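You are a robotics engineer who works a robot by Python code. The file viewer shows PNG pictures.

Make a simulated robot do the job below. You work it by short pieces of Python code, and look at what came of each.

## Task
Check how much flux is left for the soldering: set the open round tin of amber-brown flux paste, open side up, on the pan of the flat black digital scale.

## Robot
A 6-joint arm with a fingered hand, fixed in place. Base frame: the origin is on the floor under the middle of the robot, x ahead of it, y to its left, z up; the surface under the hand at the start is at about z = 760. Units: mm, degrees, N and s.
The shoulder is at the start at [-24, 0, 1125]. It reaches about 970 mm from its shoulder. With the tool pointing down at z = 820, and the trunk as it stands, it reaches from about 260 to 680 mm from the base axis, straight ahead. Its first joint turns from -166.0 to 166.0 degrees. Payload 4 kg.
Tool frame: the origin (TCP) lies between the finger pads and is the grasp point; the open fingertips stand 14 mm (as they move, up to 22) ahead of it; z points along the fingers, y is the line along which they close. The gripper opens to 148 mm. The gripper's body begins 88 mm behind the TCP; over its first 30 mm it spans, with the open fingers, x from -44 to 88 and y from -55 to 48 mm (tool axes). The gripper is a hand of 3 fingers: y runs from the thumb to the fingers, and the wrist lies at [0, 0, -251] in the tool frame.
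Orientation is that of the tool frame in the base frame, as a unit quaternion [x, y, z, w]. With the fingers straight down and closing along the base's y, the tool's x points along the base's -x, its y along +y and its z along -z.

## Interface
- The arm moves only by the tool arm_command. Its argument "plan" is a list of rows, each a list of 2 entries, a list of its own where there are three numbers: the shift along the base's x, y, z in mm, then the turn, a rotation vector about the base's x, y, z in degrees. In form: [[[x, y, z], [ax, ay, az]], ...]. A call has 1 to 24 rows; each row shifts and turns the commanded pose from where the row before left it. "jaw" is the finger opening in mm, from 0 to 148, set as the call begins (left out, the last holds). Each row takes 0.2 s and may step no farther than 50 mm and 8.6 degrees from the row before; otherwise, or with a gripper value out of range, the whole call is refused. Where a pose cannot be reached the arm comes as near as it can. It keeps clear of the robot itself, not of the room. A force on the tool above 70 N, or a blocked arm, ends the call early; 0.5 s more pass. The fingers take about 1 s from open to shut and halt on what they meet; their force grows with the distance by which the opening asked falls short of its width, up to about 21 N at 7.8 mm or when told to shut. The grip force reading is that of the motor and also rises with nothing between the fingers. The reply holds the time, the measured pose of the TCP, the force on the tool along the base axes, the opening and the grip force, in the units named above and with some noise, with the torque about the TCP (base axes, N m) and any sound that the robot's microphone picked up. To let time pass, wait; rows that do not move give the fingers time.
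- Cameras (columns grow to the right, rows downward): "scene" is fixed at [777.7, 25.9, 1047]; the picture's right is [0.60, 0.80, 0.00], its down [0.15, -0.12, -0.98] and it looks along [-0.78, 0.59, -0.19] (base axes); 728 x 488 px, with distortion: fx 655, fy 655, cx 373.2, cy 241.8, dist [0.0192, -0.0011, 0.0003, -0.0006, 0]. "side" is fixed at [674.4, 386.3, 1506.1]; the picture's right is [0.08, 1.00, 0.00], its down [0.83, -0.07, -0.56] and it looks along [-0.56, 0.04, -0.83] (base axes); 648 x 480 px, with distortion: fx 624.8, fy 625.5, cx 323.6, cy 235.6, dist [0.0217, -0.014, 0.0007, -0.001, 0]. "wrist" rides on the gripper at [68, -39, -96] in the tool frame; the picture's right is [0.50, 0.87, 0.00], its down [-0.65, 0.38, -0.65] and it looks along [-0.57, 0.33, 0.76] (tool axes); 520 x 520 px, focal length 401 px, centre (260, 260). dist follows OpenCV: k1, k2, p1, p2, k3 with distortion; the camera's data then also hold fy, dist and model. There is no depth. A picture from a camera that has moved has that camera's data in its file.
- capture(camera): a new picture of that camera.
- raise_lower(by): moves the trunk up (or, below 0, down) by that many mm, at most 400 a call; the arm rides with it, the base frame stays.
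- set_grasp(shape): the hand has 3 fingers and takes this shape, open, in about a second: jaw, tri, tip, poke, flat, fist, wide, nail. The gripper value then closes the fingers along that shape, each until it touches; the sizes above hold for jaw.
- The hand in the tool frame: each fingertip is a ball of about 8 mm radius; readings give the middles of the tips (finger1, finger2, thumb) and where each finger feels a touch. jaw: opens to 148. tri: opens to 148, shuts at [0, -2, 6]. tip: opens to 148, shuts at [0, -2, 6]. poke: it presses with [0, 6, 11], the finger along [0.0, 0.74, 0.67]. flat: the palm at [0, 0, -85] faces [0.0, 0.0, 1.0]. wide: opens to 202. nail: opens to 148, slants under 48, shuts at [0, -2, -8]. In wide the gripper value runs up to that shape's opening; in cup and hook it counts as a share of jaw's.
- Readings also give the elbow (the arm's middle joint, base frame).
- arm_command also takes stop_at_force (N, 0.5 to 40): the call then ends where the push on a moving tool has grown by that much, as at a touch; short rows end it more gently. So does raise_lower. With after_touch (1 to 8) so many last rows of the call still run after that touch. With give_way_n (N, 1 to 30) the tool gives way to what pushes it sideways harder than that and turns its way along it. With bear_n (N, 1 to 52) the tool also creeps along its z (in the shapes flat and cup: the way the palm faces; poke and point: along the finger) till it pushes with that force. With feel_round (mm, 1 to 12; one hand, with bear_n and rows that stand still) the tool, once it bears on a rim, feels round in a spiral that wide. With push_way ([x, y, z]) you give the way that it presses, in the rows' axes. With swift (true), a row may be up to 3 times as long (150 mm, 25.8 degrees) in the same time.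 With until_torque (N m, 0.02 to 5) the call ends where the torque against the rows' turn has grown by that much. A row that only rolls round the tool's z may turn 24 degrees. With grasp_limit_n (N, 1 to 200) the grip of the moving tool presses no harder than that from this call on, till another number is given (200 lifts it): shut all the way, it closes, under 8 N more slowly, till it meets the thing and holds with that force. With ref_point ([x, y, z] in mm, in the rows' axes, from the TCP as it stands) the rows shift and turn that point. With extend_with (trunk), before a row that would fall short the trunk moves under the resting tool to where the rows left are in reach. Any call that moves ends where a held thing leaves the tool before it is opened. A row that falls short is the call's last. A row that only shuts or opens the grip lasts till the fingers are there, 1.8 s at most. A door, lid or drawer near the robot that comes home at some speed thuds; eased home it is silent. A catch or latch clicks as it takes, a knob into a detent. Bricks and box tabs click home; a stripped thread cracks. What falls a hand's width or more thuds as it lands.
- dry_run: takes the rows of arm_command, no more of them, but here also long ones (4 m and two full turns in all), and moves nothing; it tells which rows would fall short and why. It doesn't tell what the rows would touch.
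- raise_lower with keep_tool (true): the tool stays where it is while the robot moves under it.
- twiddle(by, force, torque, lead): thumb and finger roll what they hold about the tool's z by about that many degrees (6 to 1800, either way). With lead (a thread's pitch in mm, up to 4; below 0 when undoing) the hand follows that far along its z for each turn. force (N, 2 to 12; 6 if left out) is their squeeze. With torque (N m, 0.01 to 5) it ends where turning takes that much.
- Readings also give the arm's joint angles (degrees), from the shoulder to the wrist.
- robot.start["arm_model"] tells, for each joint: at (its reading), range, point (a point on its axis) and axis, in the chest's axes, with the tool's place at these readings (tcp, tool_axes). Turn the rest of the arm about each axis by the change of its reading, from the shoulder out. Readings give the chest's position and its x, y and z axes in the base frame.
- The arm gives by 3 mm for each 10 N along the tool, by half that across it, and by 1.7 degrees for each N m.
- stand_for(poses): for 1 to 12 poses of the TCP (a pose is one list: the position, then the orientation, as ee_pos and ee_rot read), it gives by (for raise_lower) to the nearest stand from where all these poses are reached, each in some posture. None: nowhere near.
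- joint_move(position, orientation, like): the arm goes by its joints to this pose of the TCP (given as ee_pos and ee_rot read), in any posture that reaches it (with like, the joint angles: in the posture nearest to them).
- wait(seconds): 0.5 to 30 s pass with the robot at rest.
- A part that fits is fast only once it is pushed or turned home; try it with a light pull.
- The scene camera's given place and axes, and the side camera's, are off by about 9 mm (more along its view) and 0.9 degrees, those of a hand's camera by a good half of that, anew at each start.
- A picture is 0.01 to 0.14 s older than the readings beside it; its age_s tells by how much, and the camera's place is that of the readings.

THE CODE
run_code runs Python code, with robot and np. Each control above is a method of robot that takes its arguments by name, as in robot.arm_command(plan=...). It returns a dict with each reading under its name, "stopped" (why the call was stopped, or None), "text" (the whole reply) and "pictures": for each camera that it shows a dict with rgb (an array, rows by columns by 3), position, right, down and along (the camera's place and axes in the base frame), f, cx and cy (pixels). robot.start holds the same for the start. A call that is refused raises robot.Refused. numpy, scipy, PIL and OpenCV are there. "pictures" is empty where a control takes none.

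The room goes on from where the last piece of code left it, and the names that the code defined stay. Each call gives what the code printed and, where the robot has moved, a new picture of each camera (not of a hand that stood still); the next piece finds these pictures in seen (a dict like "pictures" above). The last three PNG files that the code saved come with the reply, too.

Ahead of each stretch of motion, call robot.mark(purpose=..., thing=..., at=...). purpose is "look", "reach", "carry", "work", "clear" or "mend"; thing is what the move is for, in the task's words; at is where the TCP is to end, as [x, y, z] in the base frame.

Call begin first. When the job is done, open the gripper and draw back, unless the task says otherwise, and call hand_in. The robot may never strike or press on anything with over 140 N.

Request:
begin()

```text
The code runs in /workdir/runs/start0.
clock: 0.0
ee_pos: [45.2, 573.5, 966.7]
ee_rot: [0.0, 1.0, 0.0, 0.0]
contact_force: [0.1, -0.9, -0.8]
wrist_torque: [0.06, -0.03, -0.02]
width: 147.7
grasp_force: 0.0
shape: jaw
fingertips: [[70.7, 40.9, 5.7], [-70.3, 41.0, 5.9], [-0.4, -81.9, 6.0]]
joint angles: [-84.3, 39.9, 0.0, 84.1, -9.2, 55.5, -0.5]
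elbow: [36.4, 266.9, 1384.0]
trunk travel left (down, up): [-275.0, 42.0]
chest position: [-53.4, 0.9, 1130.9]
chest axes: [[0.9912, 0.0004, -0.1322], [-0.0004, 1.0, 0.0], [0.1322, 0.0, 0.9912]]
at 0 s; pictures: scene, wrist, side
```

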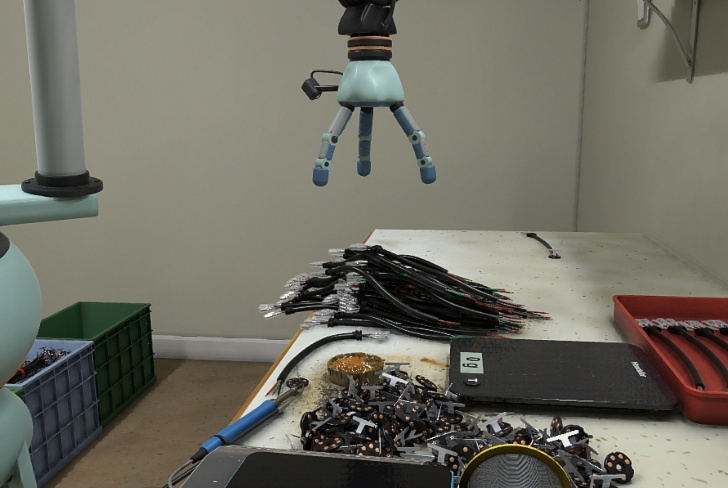

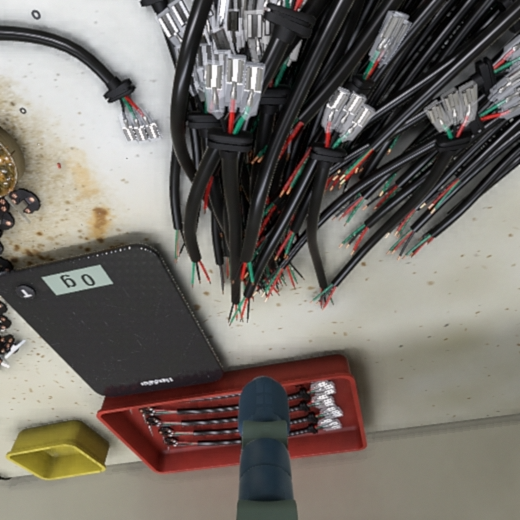

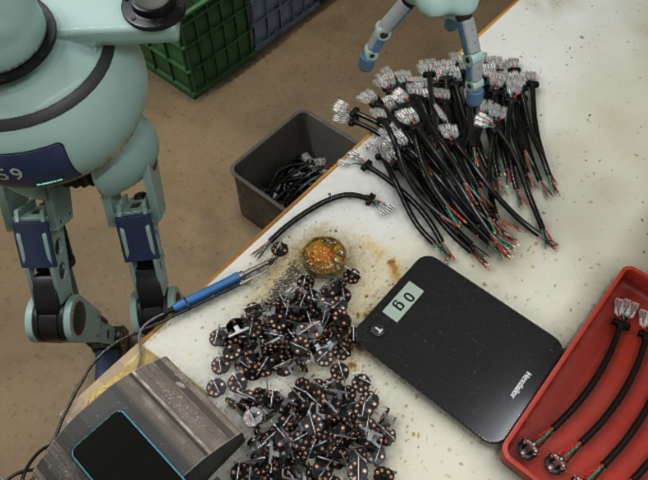

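```python
import cv2, os
from PIL import Image
S=robot.start
print(S.keys())
for k,v in S['pictures'].items():
    print(k,{a:(b if a!='rgb' else b.shape) for a,b in v.items()})
print(S['arm_model'])
def crop(pic,box,sc,name):
    im=Image.fromarray(pic['rgb']).crop(box)
    im=im.resize((im.width*sc,im.height*sc),Image.BICUBIC); im.save(name)
P0=S['pictures']
crop(P0['scene'],(260,310,460,440),5,'a.png')
crop(P0['side'],(250,190,410,330),6,'b.png')
crop(P0['wrist'],(0,80,240,410),3,'c.png')
```

```text
dict_keys(['stopped', 'text', 'clock', 'ee_pos', 'ee_rot', 'contact_force', 'wrist_torque', 'width', 'grasp_force', 'shape', 'fingertips', 'joint angles', 'elbow', 'trunk travel left (down, up)', 'chest position', 'chest axes', 'pictures', 'arm_model'])
scene {'position': array([ 777.7,   25.9, 1047. ]), 'right': array([0.6042, 0.7969, 0.    ]), 'down': array([ 0.1538, -0.1166, -0.9812]), 'along': array([-0.7819,  0.5928, -0.193 ]), 'f': 655.0, 'cx': 373.2, 'cy': 241.8, 'fy': 655.0, 'dist': array([ 0.0192, -0.0011,  0.0003, -0.0006,  0.    ]), 'model': 'radial', 'age_s': 0.031, 'rgb': (488, 728, 3)}
wrist {'position': array([ -22.1,  536.4, 1062.9]), 'right': array([-0.5002,  0.8659,  0.0013]), 'down': array([0.6554, 0.3777, 0.6541]), 'along': array([ 0.5659,  0.328 , -0.7564]), 'f': 401.2, 'cx': 260.0, 'cy': 260.0, 'age_s': 0.035, 'rgb': (520, 520, 3)}
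side {'position': array([ 674.4,  386.3, 1506.1]), 'right': array([0.0784, 0.9969, 0.    ]), 'down': array([ 0.8267, -0.065 , -0.5589]), 'along': array([-0.5572,  0.0438, -0.8292]), 'f': 624.8, 'cx': 323.6, 'cy': 235.6, 'fy': 625.5, 'dist': array([ 0.0217, -0.014 ,  0.0007, -0.001 ,  0.    ]), 'model': 'radial', 'age_s': 0.048, 'rgb': (480, 648, 3)}
{'at': [-84.32, 39.91, 0.0, 84.14, -9.21, 55.54, -0.51], 'range': [[-164.0, 164.0], [-84.0, 118.0], [0.0, 0.0], [2.0, 147.0], [-164.0, 164.0], [-115.0, 115.0], [-172.0, 172.0]], 'point': [[30.0, 0.0, -167.5], [30.0, 0.0, 0.0], [37.1, 71.7, 86.2], [56.7, 268.0, 262.8], [67.9, 380.4, 232.4], [87.2, 574.2, 100.8], [96.4, 574.2, 31.4]], 'axis': [[0.0, 0.0, -1.0], [-0.9951, 0.0991, 0.0], [0.0, 0.0, 0.0], [-0.9951, 0.0991, 0.0], [0.0821, 0.8245, -0.5599], [-0.9911, 0.0086, -0.1327], [0.1327, 0.0, -0.9912]], 'slides': [False, False, False, False, False, False, False], 'tcp': [120.4, 574.2, -147.7], 'tool_axes': [[-0.9912, -0.0003, -0.1327], [-0.0003, 1.0, 0.0], [0.1327, 0.0, -0.9912]]}
at 0 s; pictures: a.png, b.png, c.png
```

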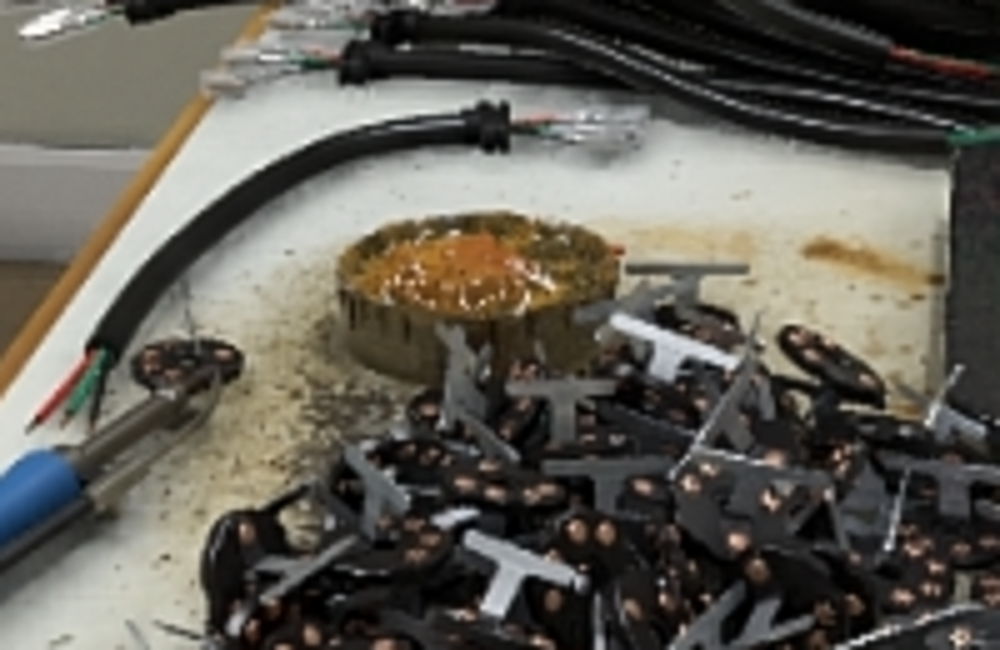

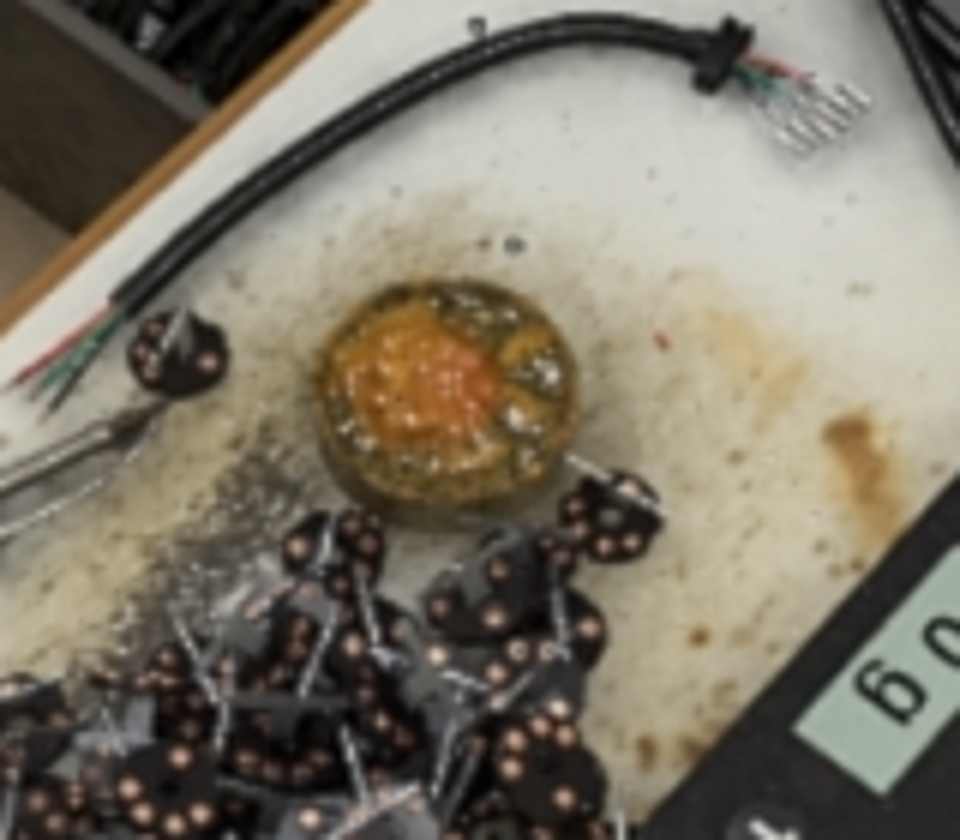

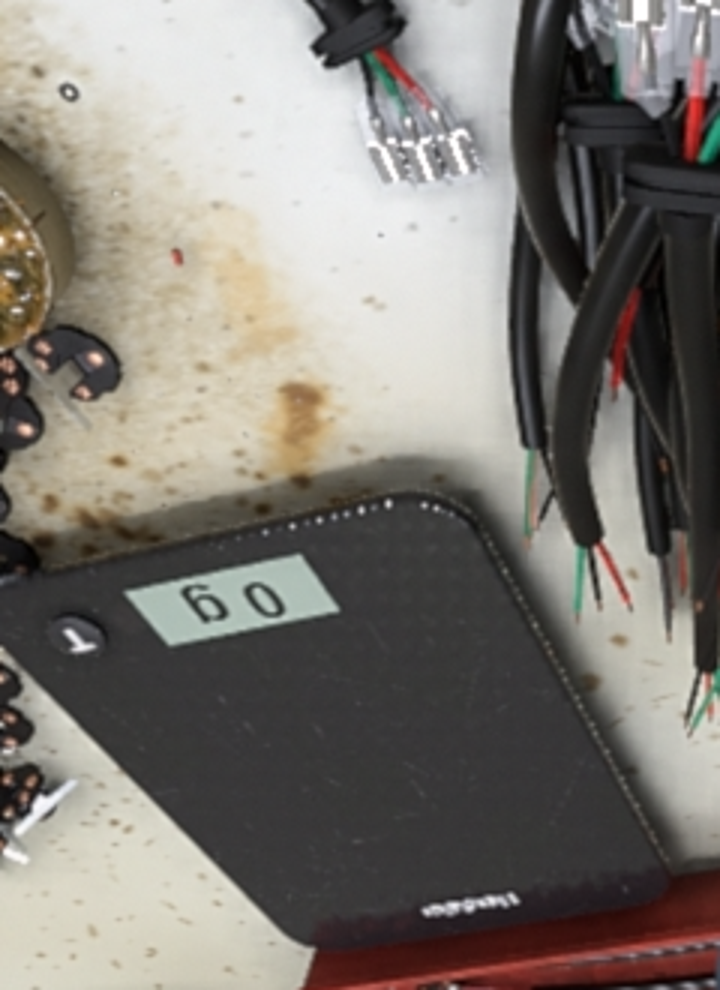

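```python
from scipy.spatial.transform import Rotation as Rot
from scipy.optimize import least_squares
def Kd(p):
    K=np.array([[p['f'],0,p['cx']],[0,p.get('fy',p['f']),p['cy']],[0,0,1.]])
    return K,np.array(p.get('dist',np.zeros(5)),float)
def Rm(p): return np.array([p['right'],p['down'],p['along']],float)
def ray(p,uv):
    K,d=Kd(p); x=cv2.undistortPoints(np.array([[uv]],float),K,d)[0,0]
    v=Rm(p).T@np.array([x[0],x[1],1]); return v/np.linalg.norm(v)
def proj(p,X):
    X=np.atleast_2d(X).astype(float); K,d=Kd(p)
    c=(X-p['position'])@Rm(p).T
    return cv2.projectPoints(c,np.zeros(3),np.zeros(3),K,d)[0][:,0]
def onz(p,uv,z):
    r=ray(p,uv); return p['position']+r*(z-p['position'][2])/r[2]
def tri(obs):
    A=np.zeros((3,3));b=np.zeros(3)
    for p,uv in obs:
        r=ray(p,uv);M=np.eye(3)-np.outer(r,r);A+=M;b+=M@p['position']
    X=np.linalg.solve(A,b)
    return X.round(1),[(proj(p,X)[0]-uv).round(1) for p,uv in obs]
sc,sd,wr=P0['scene'],P0['side'],P0['wrist']
print('tin top',tri([(sc,(355.5,362.5)),(sd,(324.5,254.5))]))
print('button',tri([(sc,(472,381)),(sd,(377,329)),(wr,(25.5,291.5))]))
print('logo',tri([(sc,(638,369)),(sd,(523,383)),(wr,(157,381.5))]))
print('red bit',tri([(sc,(383.5,360)),(sd,(360,246.5)),(wr,(59,165.5))]))
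print('washer',tri([(sd,(335.5,230.5)),(wr,(22.5,110.5))]))
print('stain',tri([(sc,(425,359.5)),(sd,(391,263)),(wr,(100,213))]))
tp=np.array(S['fingertips']);R0=Rot.from_quat(S['ee_rot']).as_matrix()
tips=tp@R0.T+S['ee_pos'];print(tips)
for n in P0: print(n,proj(P0[n],tips))
crop(sc,(280,40,480,210),5,'a.png')
crop(sd,(340,0,520,130),5,'b.png')
crop(sc,(420,310,700,440),4,'c.png')
```

```text
tin top (array([216.6, 424.7, 775.9]), [array([-1.4, -0.6]), array([0.8, 0.8])])
button (array([338.9, 480. , 782.7]), [array([-3.2, -1.9]), array([-0.4,  2.3]), array([2.7, 0.8])])
logo (array([422.4, 646.3, 782.9]), [array([-1. , -2.4]), array([0.1, 2.1]), array([ 0.5, -1.3])])
red bit (array([198.5, 475.2, 761.3]), [array([-3.4, -0.7]), array([-0.2,  1.2]), array([3.7, 3.2])])
washer (array([165. , 440.9, 760.8]), [array([-1.9, -0.5]), array([3.7, 2.5])])
stain (array([228.4, 515.9, 761. ]), [array([-2.2, -0.2]), array([0.1, 0.8]), array([1.6, 1.8])])
[[-25.5 614.4 961. ]
 [115.5 614.5 960.8]
 [ 45.6 491.6 960.7]]
scene [[362.43500787 170.73805234]
 [424.33151079 178.09976484]
 [319.25619863 179.53345266]]
wrist [[535.23418971 103.00198576]
 [257.03959364 377.43808118]
 [-29.36299317 103.37232042]]
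side [[450.29563694  23.19529257]
 [472.08458845  96.29500678]
 [366.69198647  63.53508431]]
at 0 s; pictures: a.png, b.png, c.png
```

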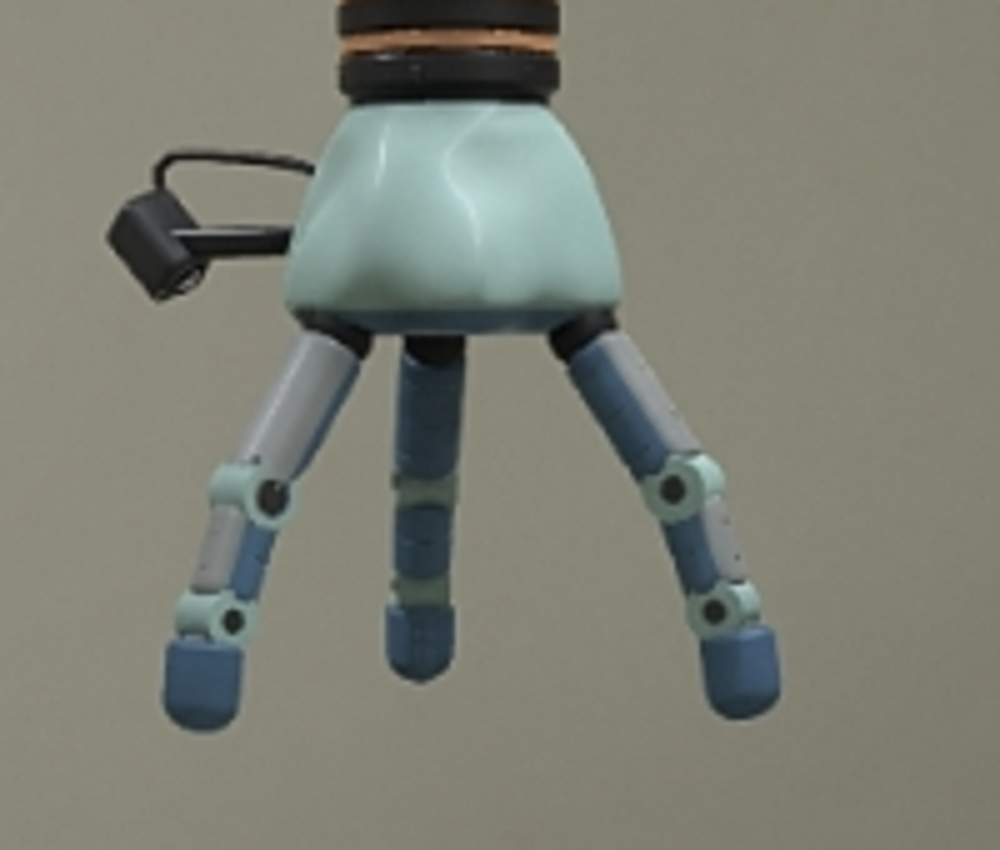

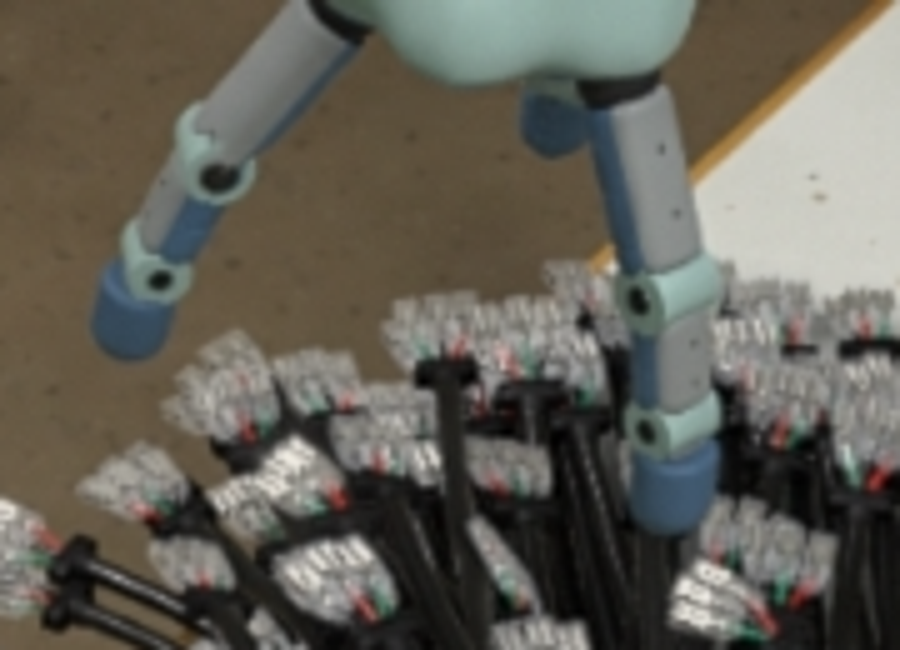

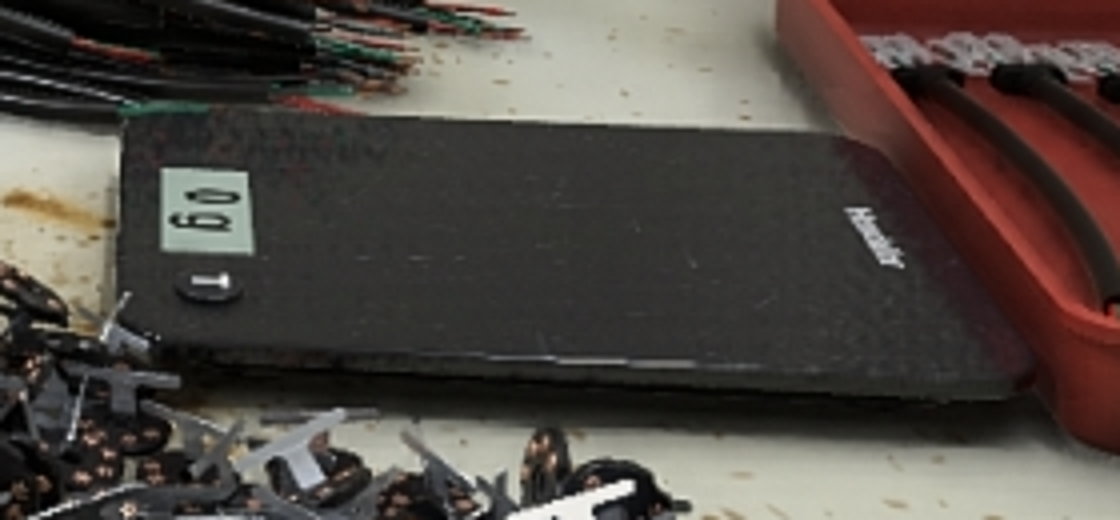

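```python
def avg(cam,n=8):
    ps=[robot.capture(camera=cam)['pictures'][cam] for _ in range(n)]
    p=dict(ps[0]); p['rgb']=np.mean([q['rgb'].astype(float) for q in ps],0).round().astype(np.uint8); return p
A0={c:avg(c,8) for c in ['scene','side','wrist']}
def crop2(pic,box,s,name,gam=0.75,grid=10):
    x0,y0,x1,y1=box
    im=Image.fromarray(pic['rgb']).crop(box); im=im.resize((im.width*s,im.height*s),Image.LANCZOS)
    a=(255*(np.array(im)/255.)**gam).astype(np.uint8).copy()
    for x in range((x0//grid+1)*grid,x1,grid):
        X=int((x-x0+.5)*s); cv2.line(a,(X,0),(X,8),(255,0,0),1); cv2.putText(a,str(x),(X-14,22),0,0.42,(255,0,0),1)
    for y in range((y0//grid+1)*grid,y1,grid):
        Y=int((y-y0+.5)*s); cv2.line(a,(0,Y),(8,Y),(255,0,0),1); cv2.putText(a,str(y),(10,Y+4),0,0.42,(255,0,0),1)
    if name: Image.fromarray(a).save(name)
    return a
crop2(A0['scene'],(310,335,430,415),9,'a.png')
crop2(A0['side'],(270,220,380,315),9,'b.png')
crop2(A0['wrist'],(0,100,110,260),6,'c.png')
```

```text
at 0 s; pictures: a.png, b.png, c.png
```

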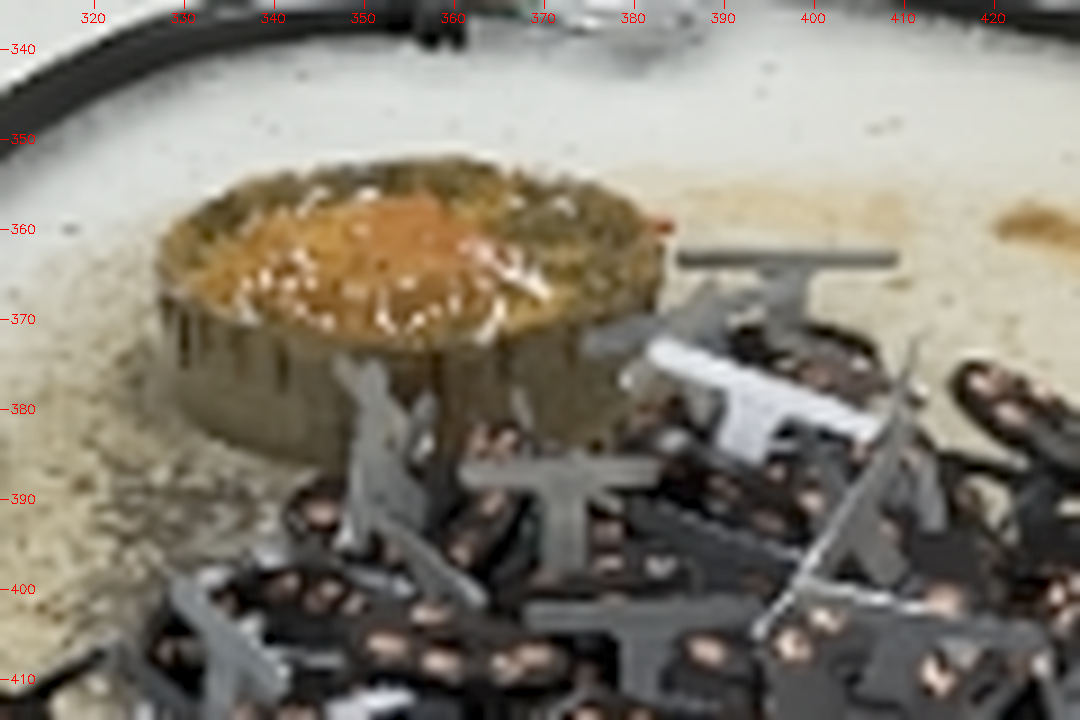

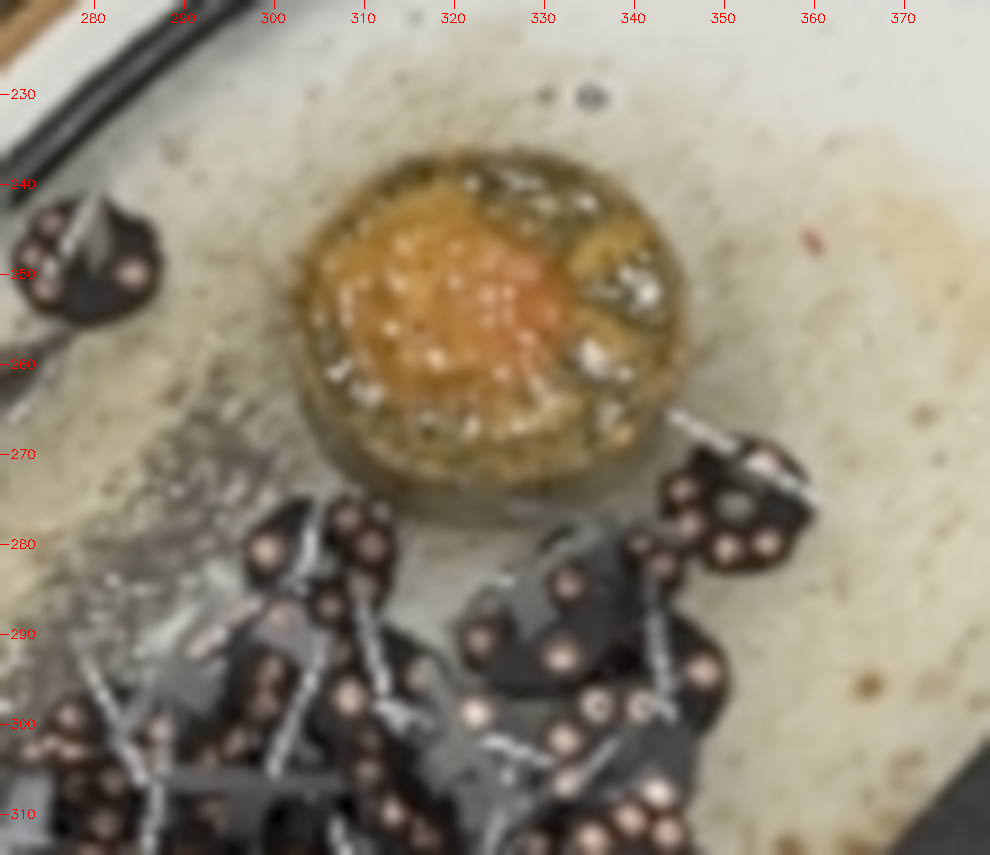

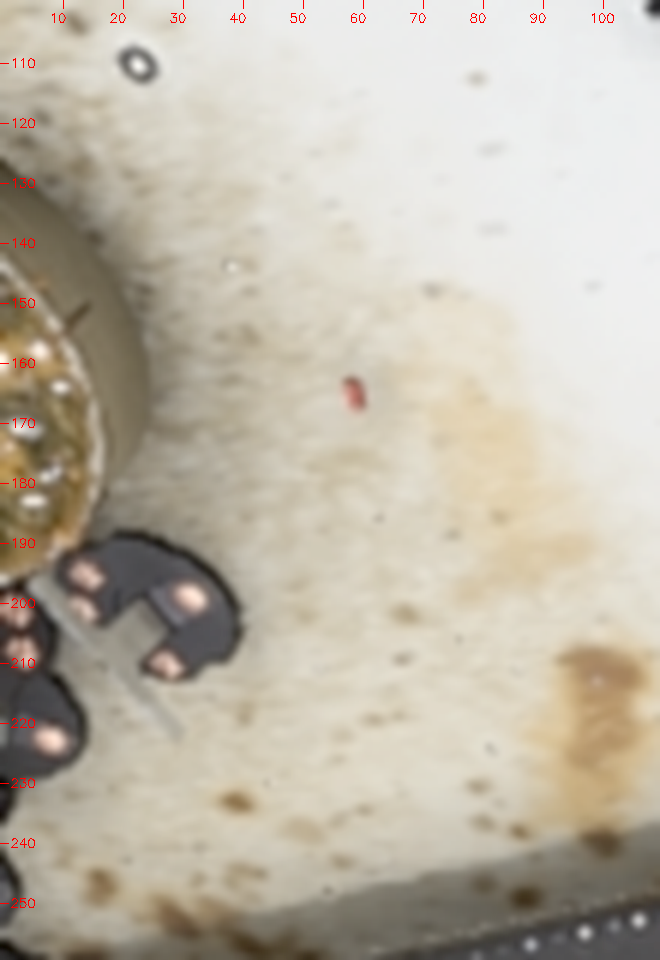

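```python
a=crop2(A0['scene'],(440,335,510,400),9,None);b=crop2(A0['side'],(360,272,430,337),9,None)
Image.fromarray(np.hstack([a,b])).save('a.png')
crop2(A0['wrist'],(5,250,125,310),9,'b.png')
a=crop2(A0['wrist'],(225,360,305,440),8,None);b=crop2(A0['wrist'],(120,345,200,425),8,None)
Image.fromarray(np.hstack([a,b])).save('c.png')
```

```text
at 0 s; pictures: a.png, b.png, c.png
```

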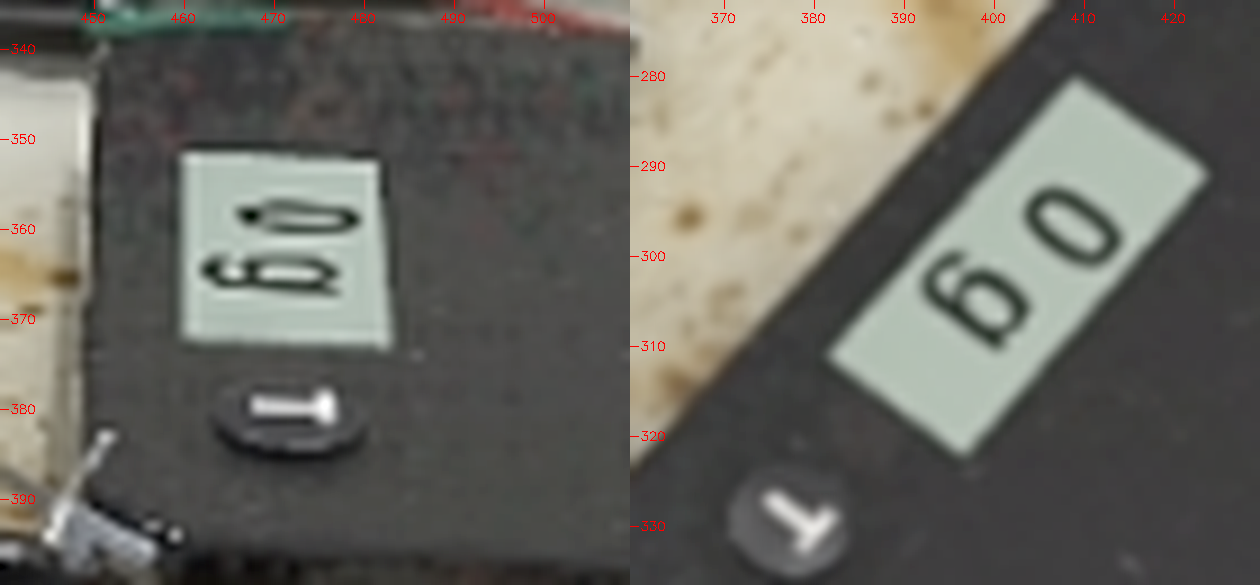

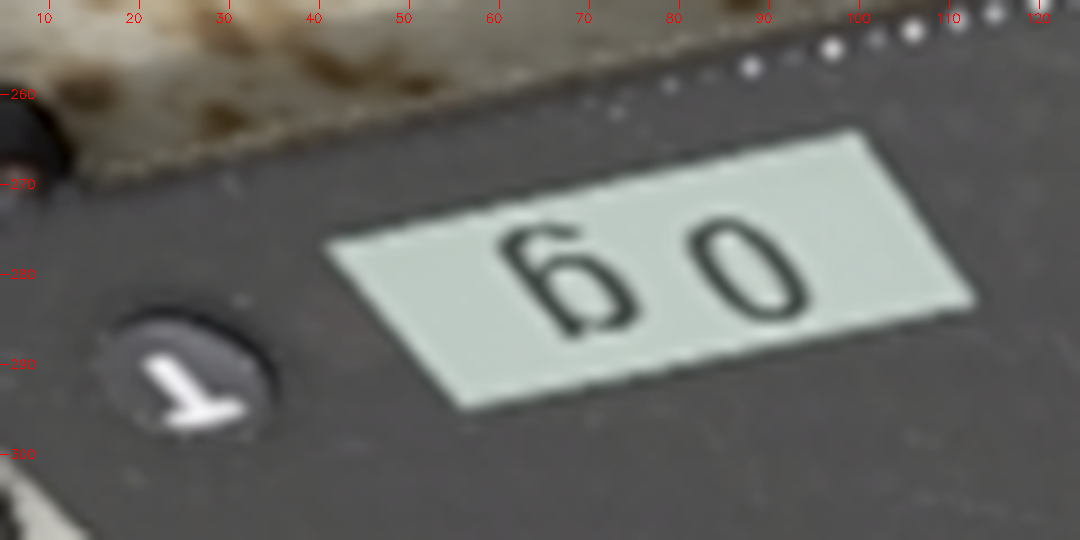

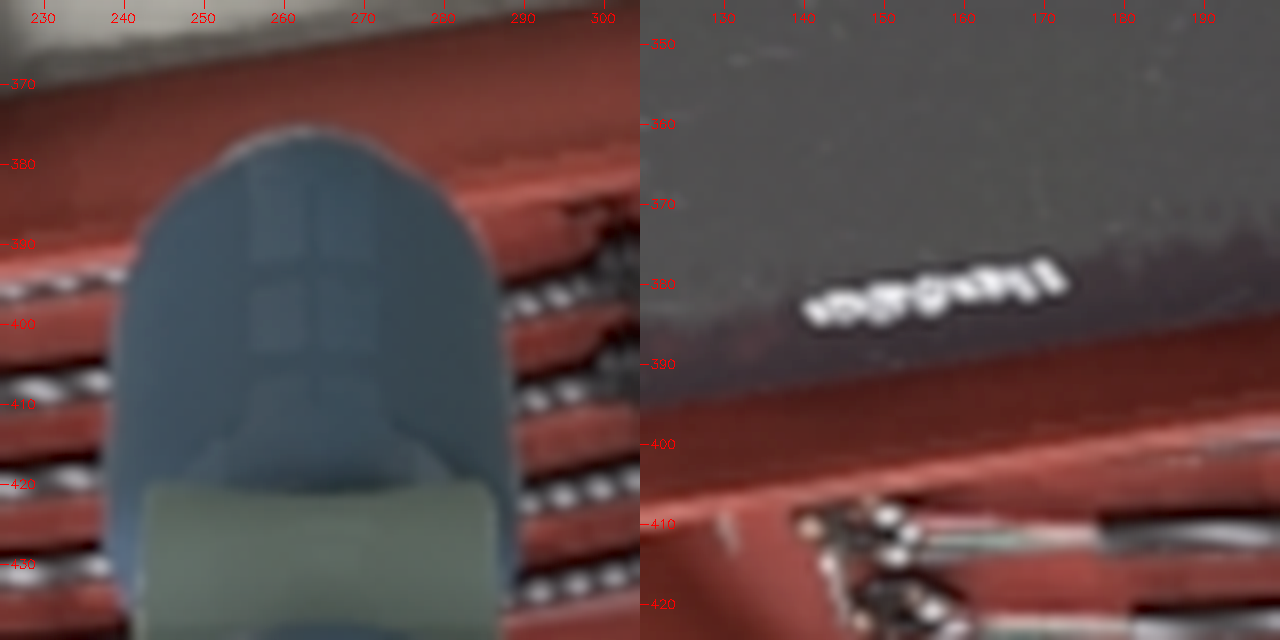

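```python
V={'sc':('scene',A0['scene']),'sd':('side',A0['side']),'w0':('wrist',A0['wrist'])}
OB={
'd1':{'sc':(459.6,351.3),'sd':(409,279.8),'w0':(99.8,263.7)},
'd2':{'sc':(481.5,352.4),'sd':(424.1,291),'w0':(113.4,283.3)},
'd3':{'sc':(483.2,373.3),'sd':(396.6,322.6),'w0':(55.8,295.3)},
'd4':{'sc':(459.7,372.3),'sd':(381.3,311),'w0':(40.2,276.5)},
'T':{'sc':(475.7,379.8),'sd':(380.6,330.5),'w0':(27.3,295.5)},
'logo':{'sc':(638,368.7),'sd':(522.7,382.8),'w0':(156.5,381)},
'red':{'sc':(383,359.6),'sd':(359.8,246.4),'w0':(58.6,165.1)},
'wash':{'sd':(335.2,230.3),'w0':(22.5,110.3)},
'spot':{'sd':(366.1,295.7),'w0':(38.8,233.1)},
}
KN=[('sc',tips[2],(319.9,179.8),1.),('sc',tips[1],(427.7,177.3),1.),('sc',tips[0],(363.7,170.8),1.),
    ('sd',tips[2],(365.7,64.5),1.),('sd',tips[1],(474.3,99.5),1.),('sd',tips[0],(450.1,24.5),1.),
    ('w0',tips[1],(263,394),3.)]
onTable=['red','wash','spot']; onScale=['d1','d2','d3','d4','logo']
CI={'scene':0,'side':1,'wrist':2}
def corr(p,c):
    q=dict(p);R=Rm(p); q['position']=p['position']+R.T@c[:3]
    R2=Rot.from_rotvec(np.radians(c[3:])).as_matrix()@R
    q['right'],q['down'],q['along']=R2; return q
def BA(extra=None):
    names=list(OB)
    X0=[tri([(V[v][1],uv) for v,uv in OB[n].items()])[0] for n in names]
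    x0=np.r_[np.zeros(18),760,780,np.ravel(X0)]
    def cams(x): return {v:corr(p,x[6*CI[c]:6*CI[c]+6]) for v,(c,p) in V.items()}
    def res(x):
        C=cams(x);r=[];X=x[20:].reshape(-1,3)
        for i,n in enumerate(names):
            for v,uv in OB[n].items(): r+=list((proj(C[v],X[i])[0]-uv)/0.6)
            if n in onTable: r.append((X[i,2]-x[18]-(0.7 if n in('red','wash') else 0))/0.5)
            if n in onScale: r.append((X[i,2]-x[19])/0.5)
        for v,Xk,uv,s in KN: r+=list((proj(C[v],Xk)[0]-uv)/s)
        for k,sg in enumerate([1,1,.6]):
            r+=list(x[6*k:6*k+3]/(np.array([5,5,8])*sg))+list(x[6*k+3:6*k+6]/(0.55*sg))
        r.append((x[18]-760)/8)
        return np.array(r)
    o=least_squares(res,x0,loss='soft_l1');x=o.x
    print('cost',o.cost,'cams',x[:18].reshape(3,6).round(2),'table,scale',x[18:20].round(1))
    C=cams(x);X=dict(zip(names,x[20:].reshape(-1,3)))
    for n in names: print(n,X[n].round(1),{v:(proj(C[v],X[n])[0]-uv).round(1).tolist() for v,uv in OB[n].items()})
    for v,Xk,uv,s in KN: print(v,(proj(C[v],Xk)[0]-uv).round(1))
    return C,X,x
C,X,xb=BA()
zt,zs=xb[18:20]
RIM={'sc':[(327,363.5),(383.5,362.5),(356,352),(355,373.5),(340,371.5),(370,371.5),(340,354.5),(372,354.5)],
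     'sd':[(302.5,254),(345.8,255),(324,236),(324,273.5),(309,241.5),(339.5,241.5),(309,268),(339.5,268)],
     'w0':[(0,142.5),(10,153.5),(16.5,172),(14,187),(5,195)]}
def fitrim(RIM,C):
    def r(p): return np.concatenate([[np.linalg.norm(onz(C[v],uv,p[2])[:2]-p[:2])-p[3] for uv in L] for v,L in RIM.items()])
    o=least_squares(r,[216,425,778,30],loss='soft_l1');print(o.x.round(1),o.fun.round(1));return o.x
tin=fitrim(RIM,C)
def ortho(p,c,z,half,s,name=None,circ=[]):
    n=int(2*half*s);g=(np.arange(n)+.5)/s-half
    Y,Xx=np.meshgrid(g+c[1],g+c[0])
    uv=proj(p,np.c_[Xx.ravel(),Y.ravel(),np.full(n*n,z)]).reshape(n,n,2).astype(np.float32)
    a=cv2.remap(p['rgb'],uv[...,0],uv[...,1],cv2.INTER_CUBIC); a=(255*(a/255.)**.75).astype(np.uint8)
    for x,y,r,col in circ: cv2.circle(a,(int((y-c[1]+half)*s),int((x-c[0]+half)*s)),int(r*s),col,1)
    if name: Image.fromarray(a).save(name)
    return a
def fc(c,az,r,col): return [(c[0]+r*np.cos(np.radians(az+k*120)),c[1]+r*np.sin(np.radians(az+k*120)),9,col) for k in range(3)]
ortho(C['sd'],tin,zt+8,80,6,'a.png',[(tin[0],tin[1],tin[3],(255,0,0))]+fc(tin,-55,tin[3]+9,(0,255,0))+fc(tin,5,tin[3]+9,(0,255,255)))
ortho(C['sd'],[340,540],zs,180,2.5,'b.png')
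```

```text
cost 11.850871590526669 cams [[-4.1  -3.08  9.95  0.13 -0.03 -0.38]
 [-1.82  0.04  5.33 -0.2  -0.19 -0.03]
 [-3.03 -2.38 12.69 -0.17 -0.36  0.16]] table,scale [761.5 779.6]
d1 [262.6 533.9 779.6] {'sc': [-0.1, 0.1], 'sd': [0.1, 0.0], 'w0': [-0.0, 0.1]}
d2 [280.5 551.5 779.5] {'sc': [0.3, 0.0], 'sd': [0.3, -0.3], 'w0': [-0.3, -0.2]}
d3 [323.6 508.4 779.7] {'sc': [0.2, 0.0], 'sd': [0.3, -0.0], 'w0': [-0.2, -0.3]}
d4 [306.  490.9 779.5] {'sc': [-0.4, -0.1], 'sd': [0.1, 0.2], 'w0': [0.1, 0.2]}
T [334.5 485.7 782.3] {'sc': [-0.0, -0.2], 'sd': [-0.2, 0.2], 'w0': [0.1, -0.0]}
logo [414.7 646.3 779.6] {'sc': [0.1, -0.1], 'sd': [-1.0, 0.2], 'w0': [0.6, 0.1]}
red [193.8 476.7 762.3] {'sc': [-0.4, 0.0], 'sd': [0.1, 0.2], 'w0': [0.1, 0.0]}
wash [162.7 444.5 762.1] {'sd': [0.1, -0.2], 'w0': [-0.1, 0.1]}
spot [272.2 476.1 761.5] {'sd': [-0.0, 0.0], 'w0': [0.0, 0.0]}
sc [1.1 0.2]
sc [-0.5  0.5]
sc [ 0.5 -0.2]
sd [0.5 0.3]
sd [-2.1 -1.8]
sd [-0.  -0.1]
w0 [-1.8 -0.7]
[212.2 424.5 777.4  30.4] [ 0.9  0.4  1.4  0.7 -0.5  0.1 -0.  -0.6 -0.5 -0.8  0.   0.2 -0.4 -0.4
 -0.2 -0.3  0.1  0.5 -0.3  0.1  0.4]
at 0 s; pictures: a.png, b.png
```

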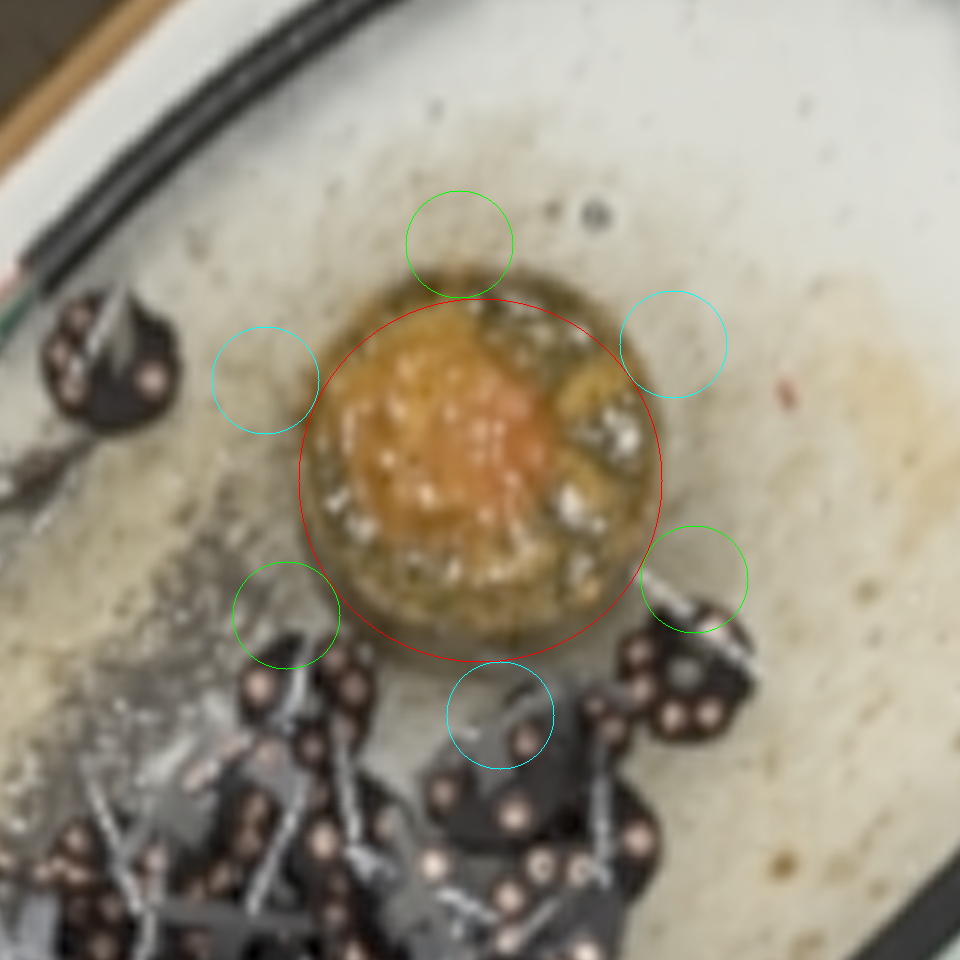

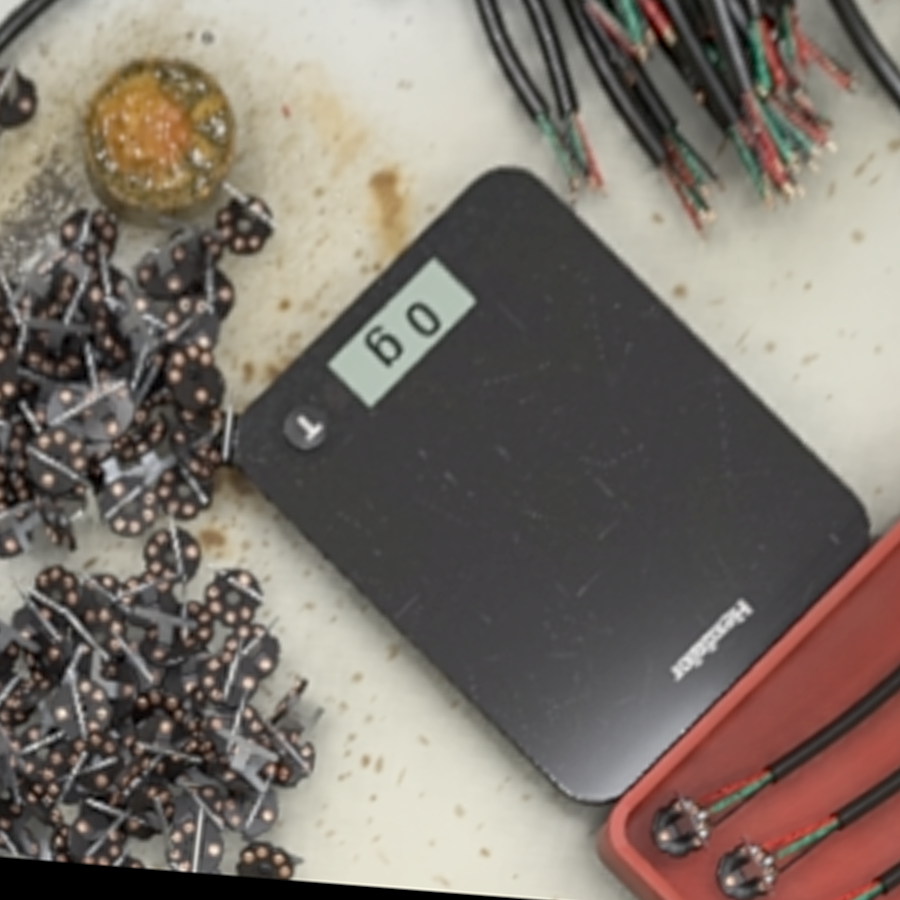

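```python
def quat(yaw): return (Rot.from_euler('z',yaw,degrees=True)*Rot.from_quat([0,1,0,0])).as_quat().round(5).tolist()
p0=np.array(S['ee_pos'])
for place in ([354,582],[362,590]):
    way=[[205,424,870],[205,424,783],[205,424,840],place+[840],place+[800],place+[900]]
    rows=[];p=p0
    for i,w in enumerate(way):
        rows.append([(np.array(w)-p).tolist(),[0,0,35 if i==0 else 0]]);p=np.array(w)
    print(robot.dry_run(plan=rows)['text'])
    print(robot.stand_for(poses=[w+quat(35) for w in way])['text'])
print('Tbar R',tri([(C['sc'],(385,363.3)),(C['sd'],(343.8,265))]),tri([(C['sc'],(409.5,363.3)),(C['sd'],(361,275.5)),(C['w0'],(29.5,222.5))]))
print('heap top',tri([(C['sc'],(358,246)),(C['sd'],(510,63))]))
```

```text
every row is in reach
fingertips at the last pose, as now bent (base frame): [[273.0, 575.0, 894.0], [389.0, 657.0, 894.0], [402.0, 516.0, 894.0]]
by: None
every row is in reach
fingertips at the last pose, as now bent (base frame): [[281.0, 583.0, 894.0], [397.0, 665.0, 894.0], [410.0, 524.0, 894.0]]
by: None
Tbar R (array([231.3, 450. , 776.3]), [array([-0.5, -0.2]), array([0.3, 0.3])]) (array([249.3, 470.7, 776.8]), [array([ 0. , -0.1]), array([-0.2,  0. ]), array([0.4, 0.1])])
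heap top (array([-164.4,  744.2,  795.8]), [array([18.9,  5.7]), array([-17.1, -12.7])])
at 0 s; pictures: scene, wrist, side
```

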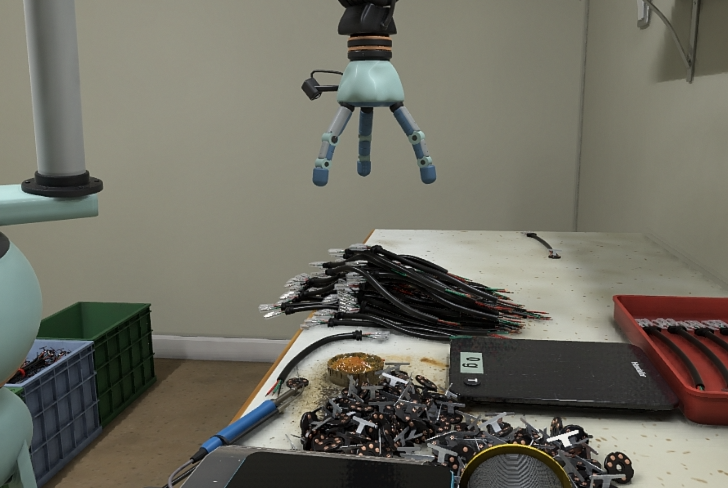

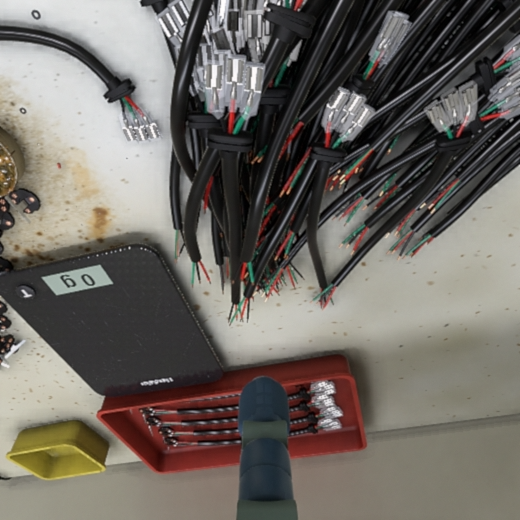

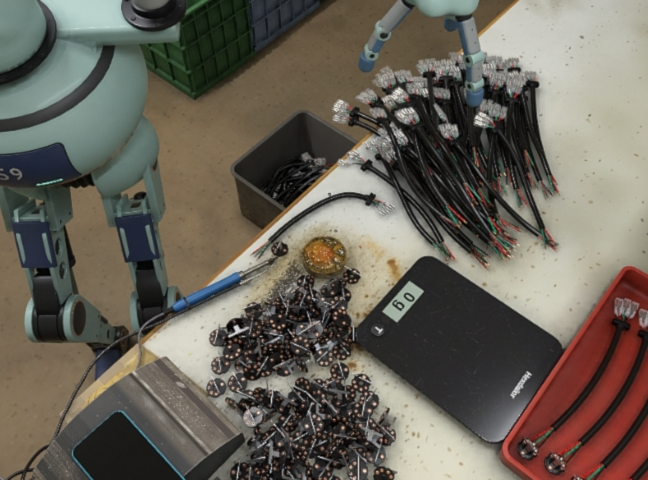

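```python
for w in [[205,424,870],[205,424,783],[354,582,800],[354,582,840],[354,582,900],[340,568,800],[380,610,800]]:
    print(w,robot.stand_for(poses=[w+quat(35)])['text'],'|',robot.dry_run(plan=[[(np.array(w)-p0).tolist(),[0,0,35]]])['text'].split('\n')[0])
```

```text
[205, 424, 870] by: 0.0 | every row is in reach
[205, 424, 783] by: 0.0 | every row is in reach
[354, 582, 800] by: None | every row is in reach
[354, 582, 840] by: None | every row is in reach
[354, 582, 900] by: None | every row is in reach
[340, 568, 800] by: 0.0 | every row is in reach
[380, 610, 800] by: None | would fall short: row 1 (row 1: the arm is stretched; short by 20.0 mm and 2.0 degrees; no clear posture reaches the last pose from here; it does with the tool turned by [30.0, -5.0, 0.0] degrees about the base axes; with extend_with the robot looks for a place from which the rows are in reach)
at 0 s; pictures: scene, wrist, side
```

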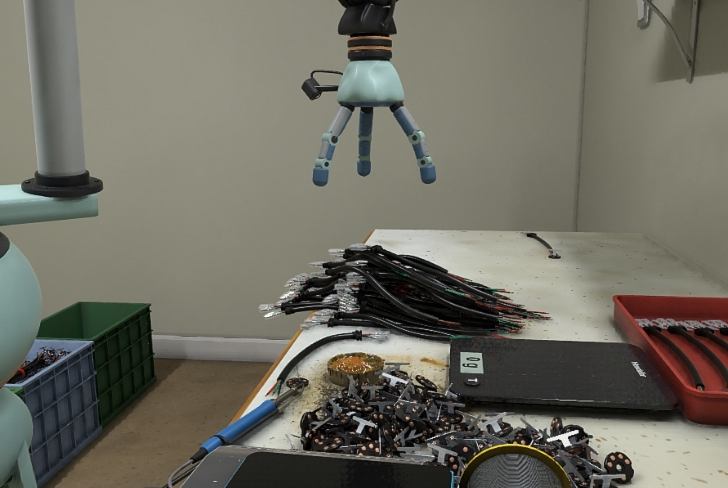

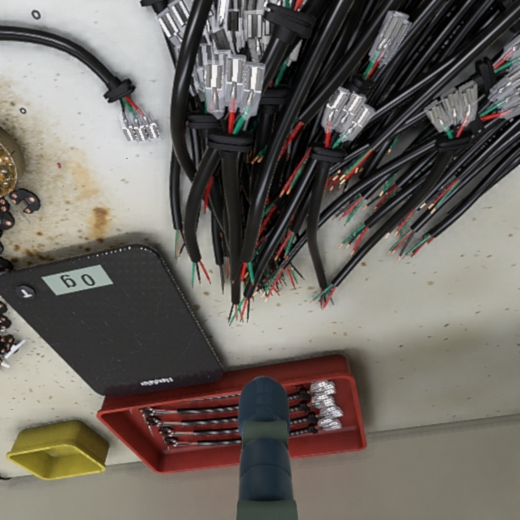

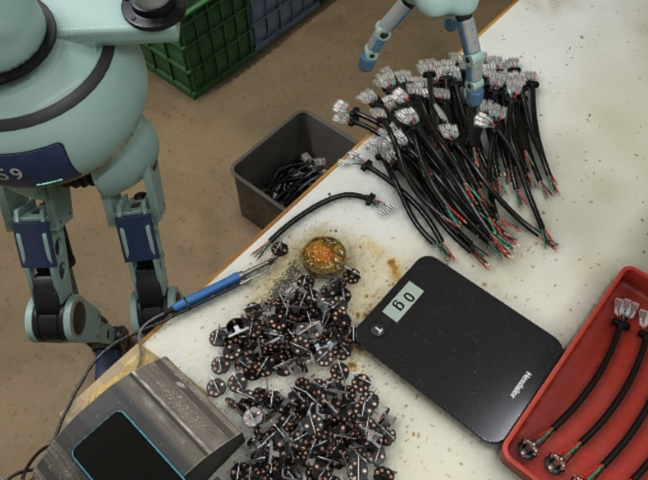

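```python
cmd=np.array(S['ee_pos'],float); cyaw=0.
def show(r):
    for k in ['stopped','clock','ee_pos','ee_rot','contact_force','width','grasp_force','fingertips']: print(k,r.get(k))
def bez(P,t):
    P=[np.array(p,float) for p in P]
    while len(P)>1: P=[(1-t)*a+t*b for a,b in zip(P[:-1],P[1:])]
    return P[0]
def path(ctrl,n,dyaw=0.):
    P=[cmd]+ctrl; ts=np.linspace(0,1,400); Q=np.array([bez(P,t) for t in ts])
    L=np.r_[0,np.cumsum(np.linalg.norm(np.diff(Q,axis=0),axis=1))]
    u=np.linspace(0,1,n+1); s=0.35*u+0.65*(3*u*u-2*u**3)
    W=np.c_[[np.interp(s*L[-1],L,Q[:,k]) for k in range(3)]].T
    return [[(W[i+1]-W[i]).round(2).tolist(),[0,0,round(float(dyaw*(s[i+1]-s[i])),3)]] for i in range(n)]
tgt=[202,424,845]
rows=path([[202,424,950],tgt],10,34)
print(rows)
robot.mark(purpose='reach',thing='tin of flux paste',at=tgt)
r=robot.arm_command(plan=rows,jaw=82); cmd=np.array(tgt,float); cyaw=34
print(r['text'])
```

```text
[[[10.46, -9.97, -1.23], [0, 0, 1.809]], [[16.55, -15.78, -2.5], [0, 0, 2.87]], [[21.04, -20.06, -4.32], [0, 0, 3.665]], [[23.82, -22.71, -6.92], [0, 0, 4.196]], [[24.73, -23.58, -10.51], [0, 0, 4.461]], [[23.4, -22.31, -15.21], [0, 0, 4.461]], [[19.19, -18.29, -20.55], [0, 0, 4.196]], [[12.05, -11.49, -24.05], [0, 0, 3.665]], [[4.77, -4.55, -21.97], [0, 0, 2.87]], [[0.79, -0.75, -14.45], [0, 0, 1.809]]]
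clock: 2.4
ee_pos: [203.3, 425.1, 845.3]
ee_rot: [-0.293, 0.956, 0.0, -0.001]
contact_force: [0.4, 0.4, 0.5]
wrist_torque: [0.0, 0.0, -0.01]
width: 81.6
grasp_force: 0.2
shape: jaw
fingertips: [[41.3, 23.9, 6.0], [-42.0, 24.5, 5.6], [-0.1, -49.1, 6.5]]
joint angles: [-61.6, 38.3, 0.0, 108.5, -13.3, 30.3, -51.0]
elbow: [135.5, 226.6, 1379.1]
joints allow a turn about the tool's z of: [220.0, -120.0]
trunk travel left (down, up): [-275.0, 42.0]
chest position: [-53.2, 1.0, 1130.9]
chest axes: [[0.9912, 0.0, -0.1324], [0.0, 1.0, -0.0001], [0.1324, 0.0001, 0.9912]]
at 2 s; pictures: scene, wrist, side
```

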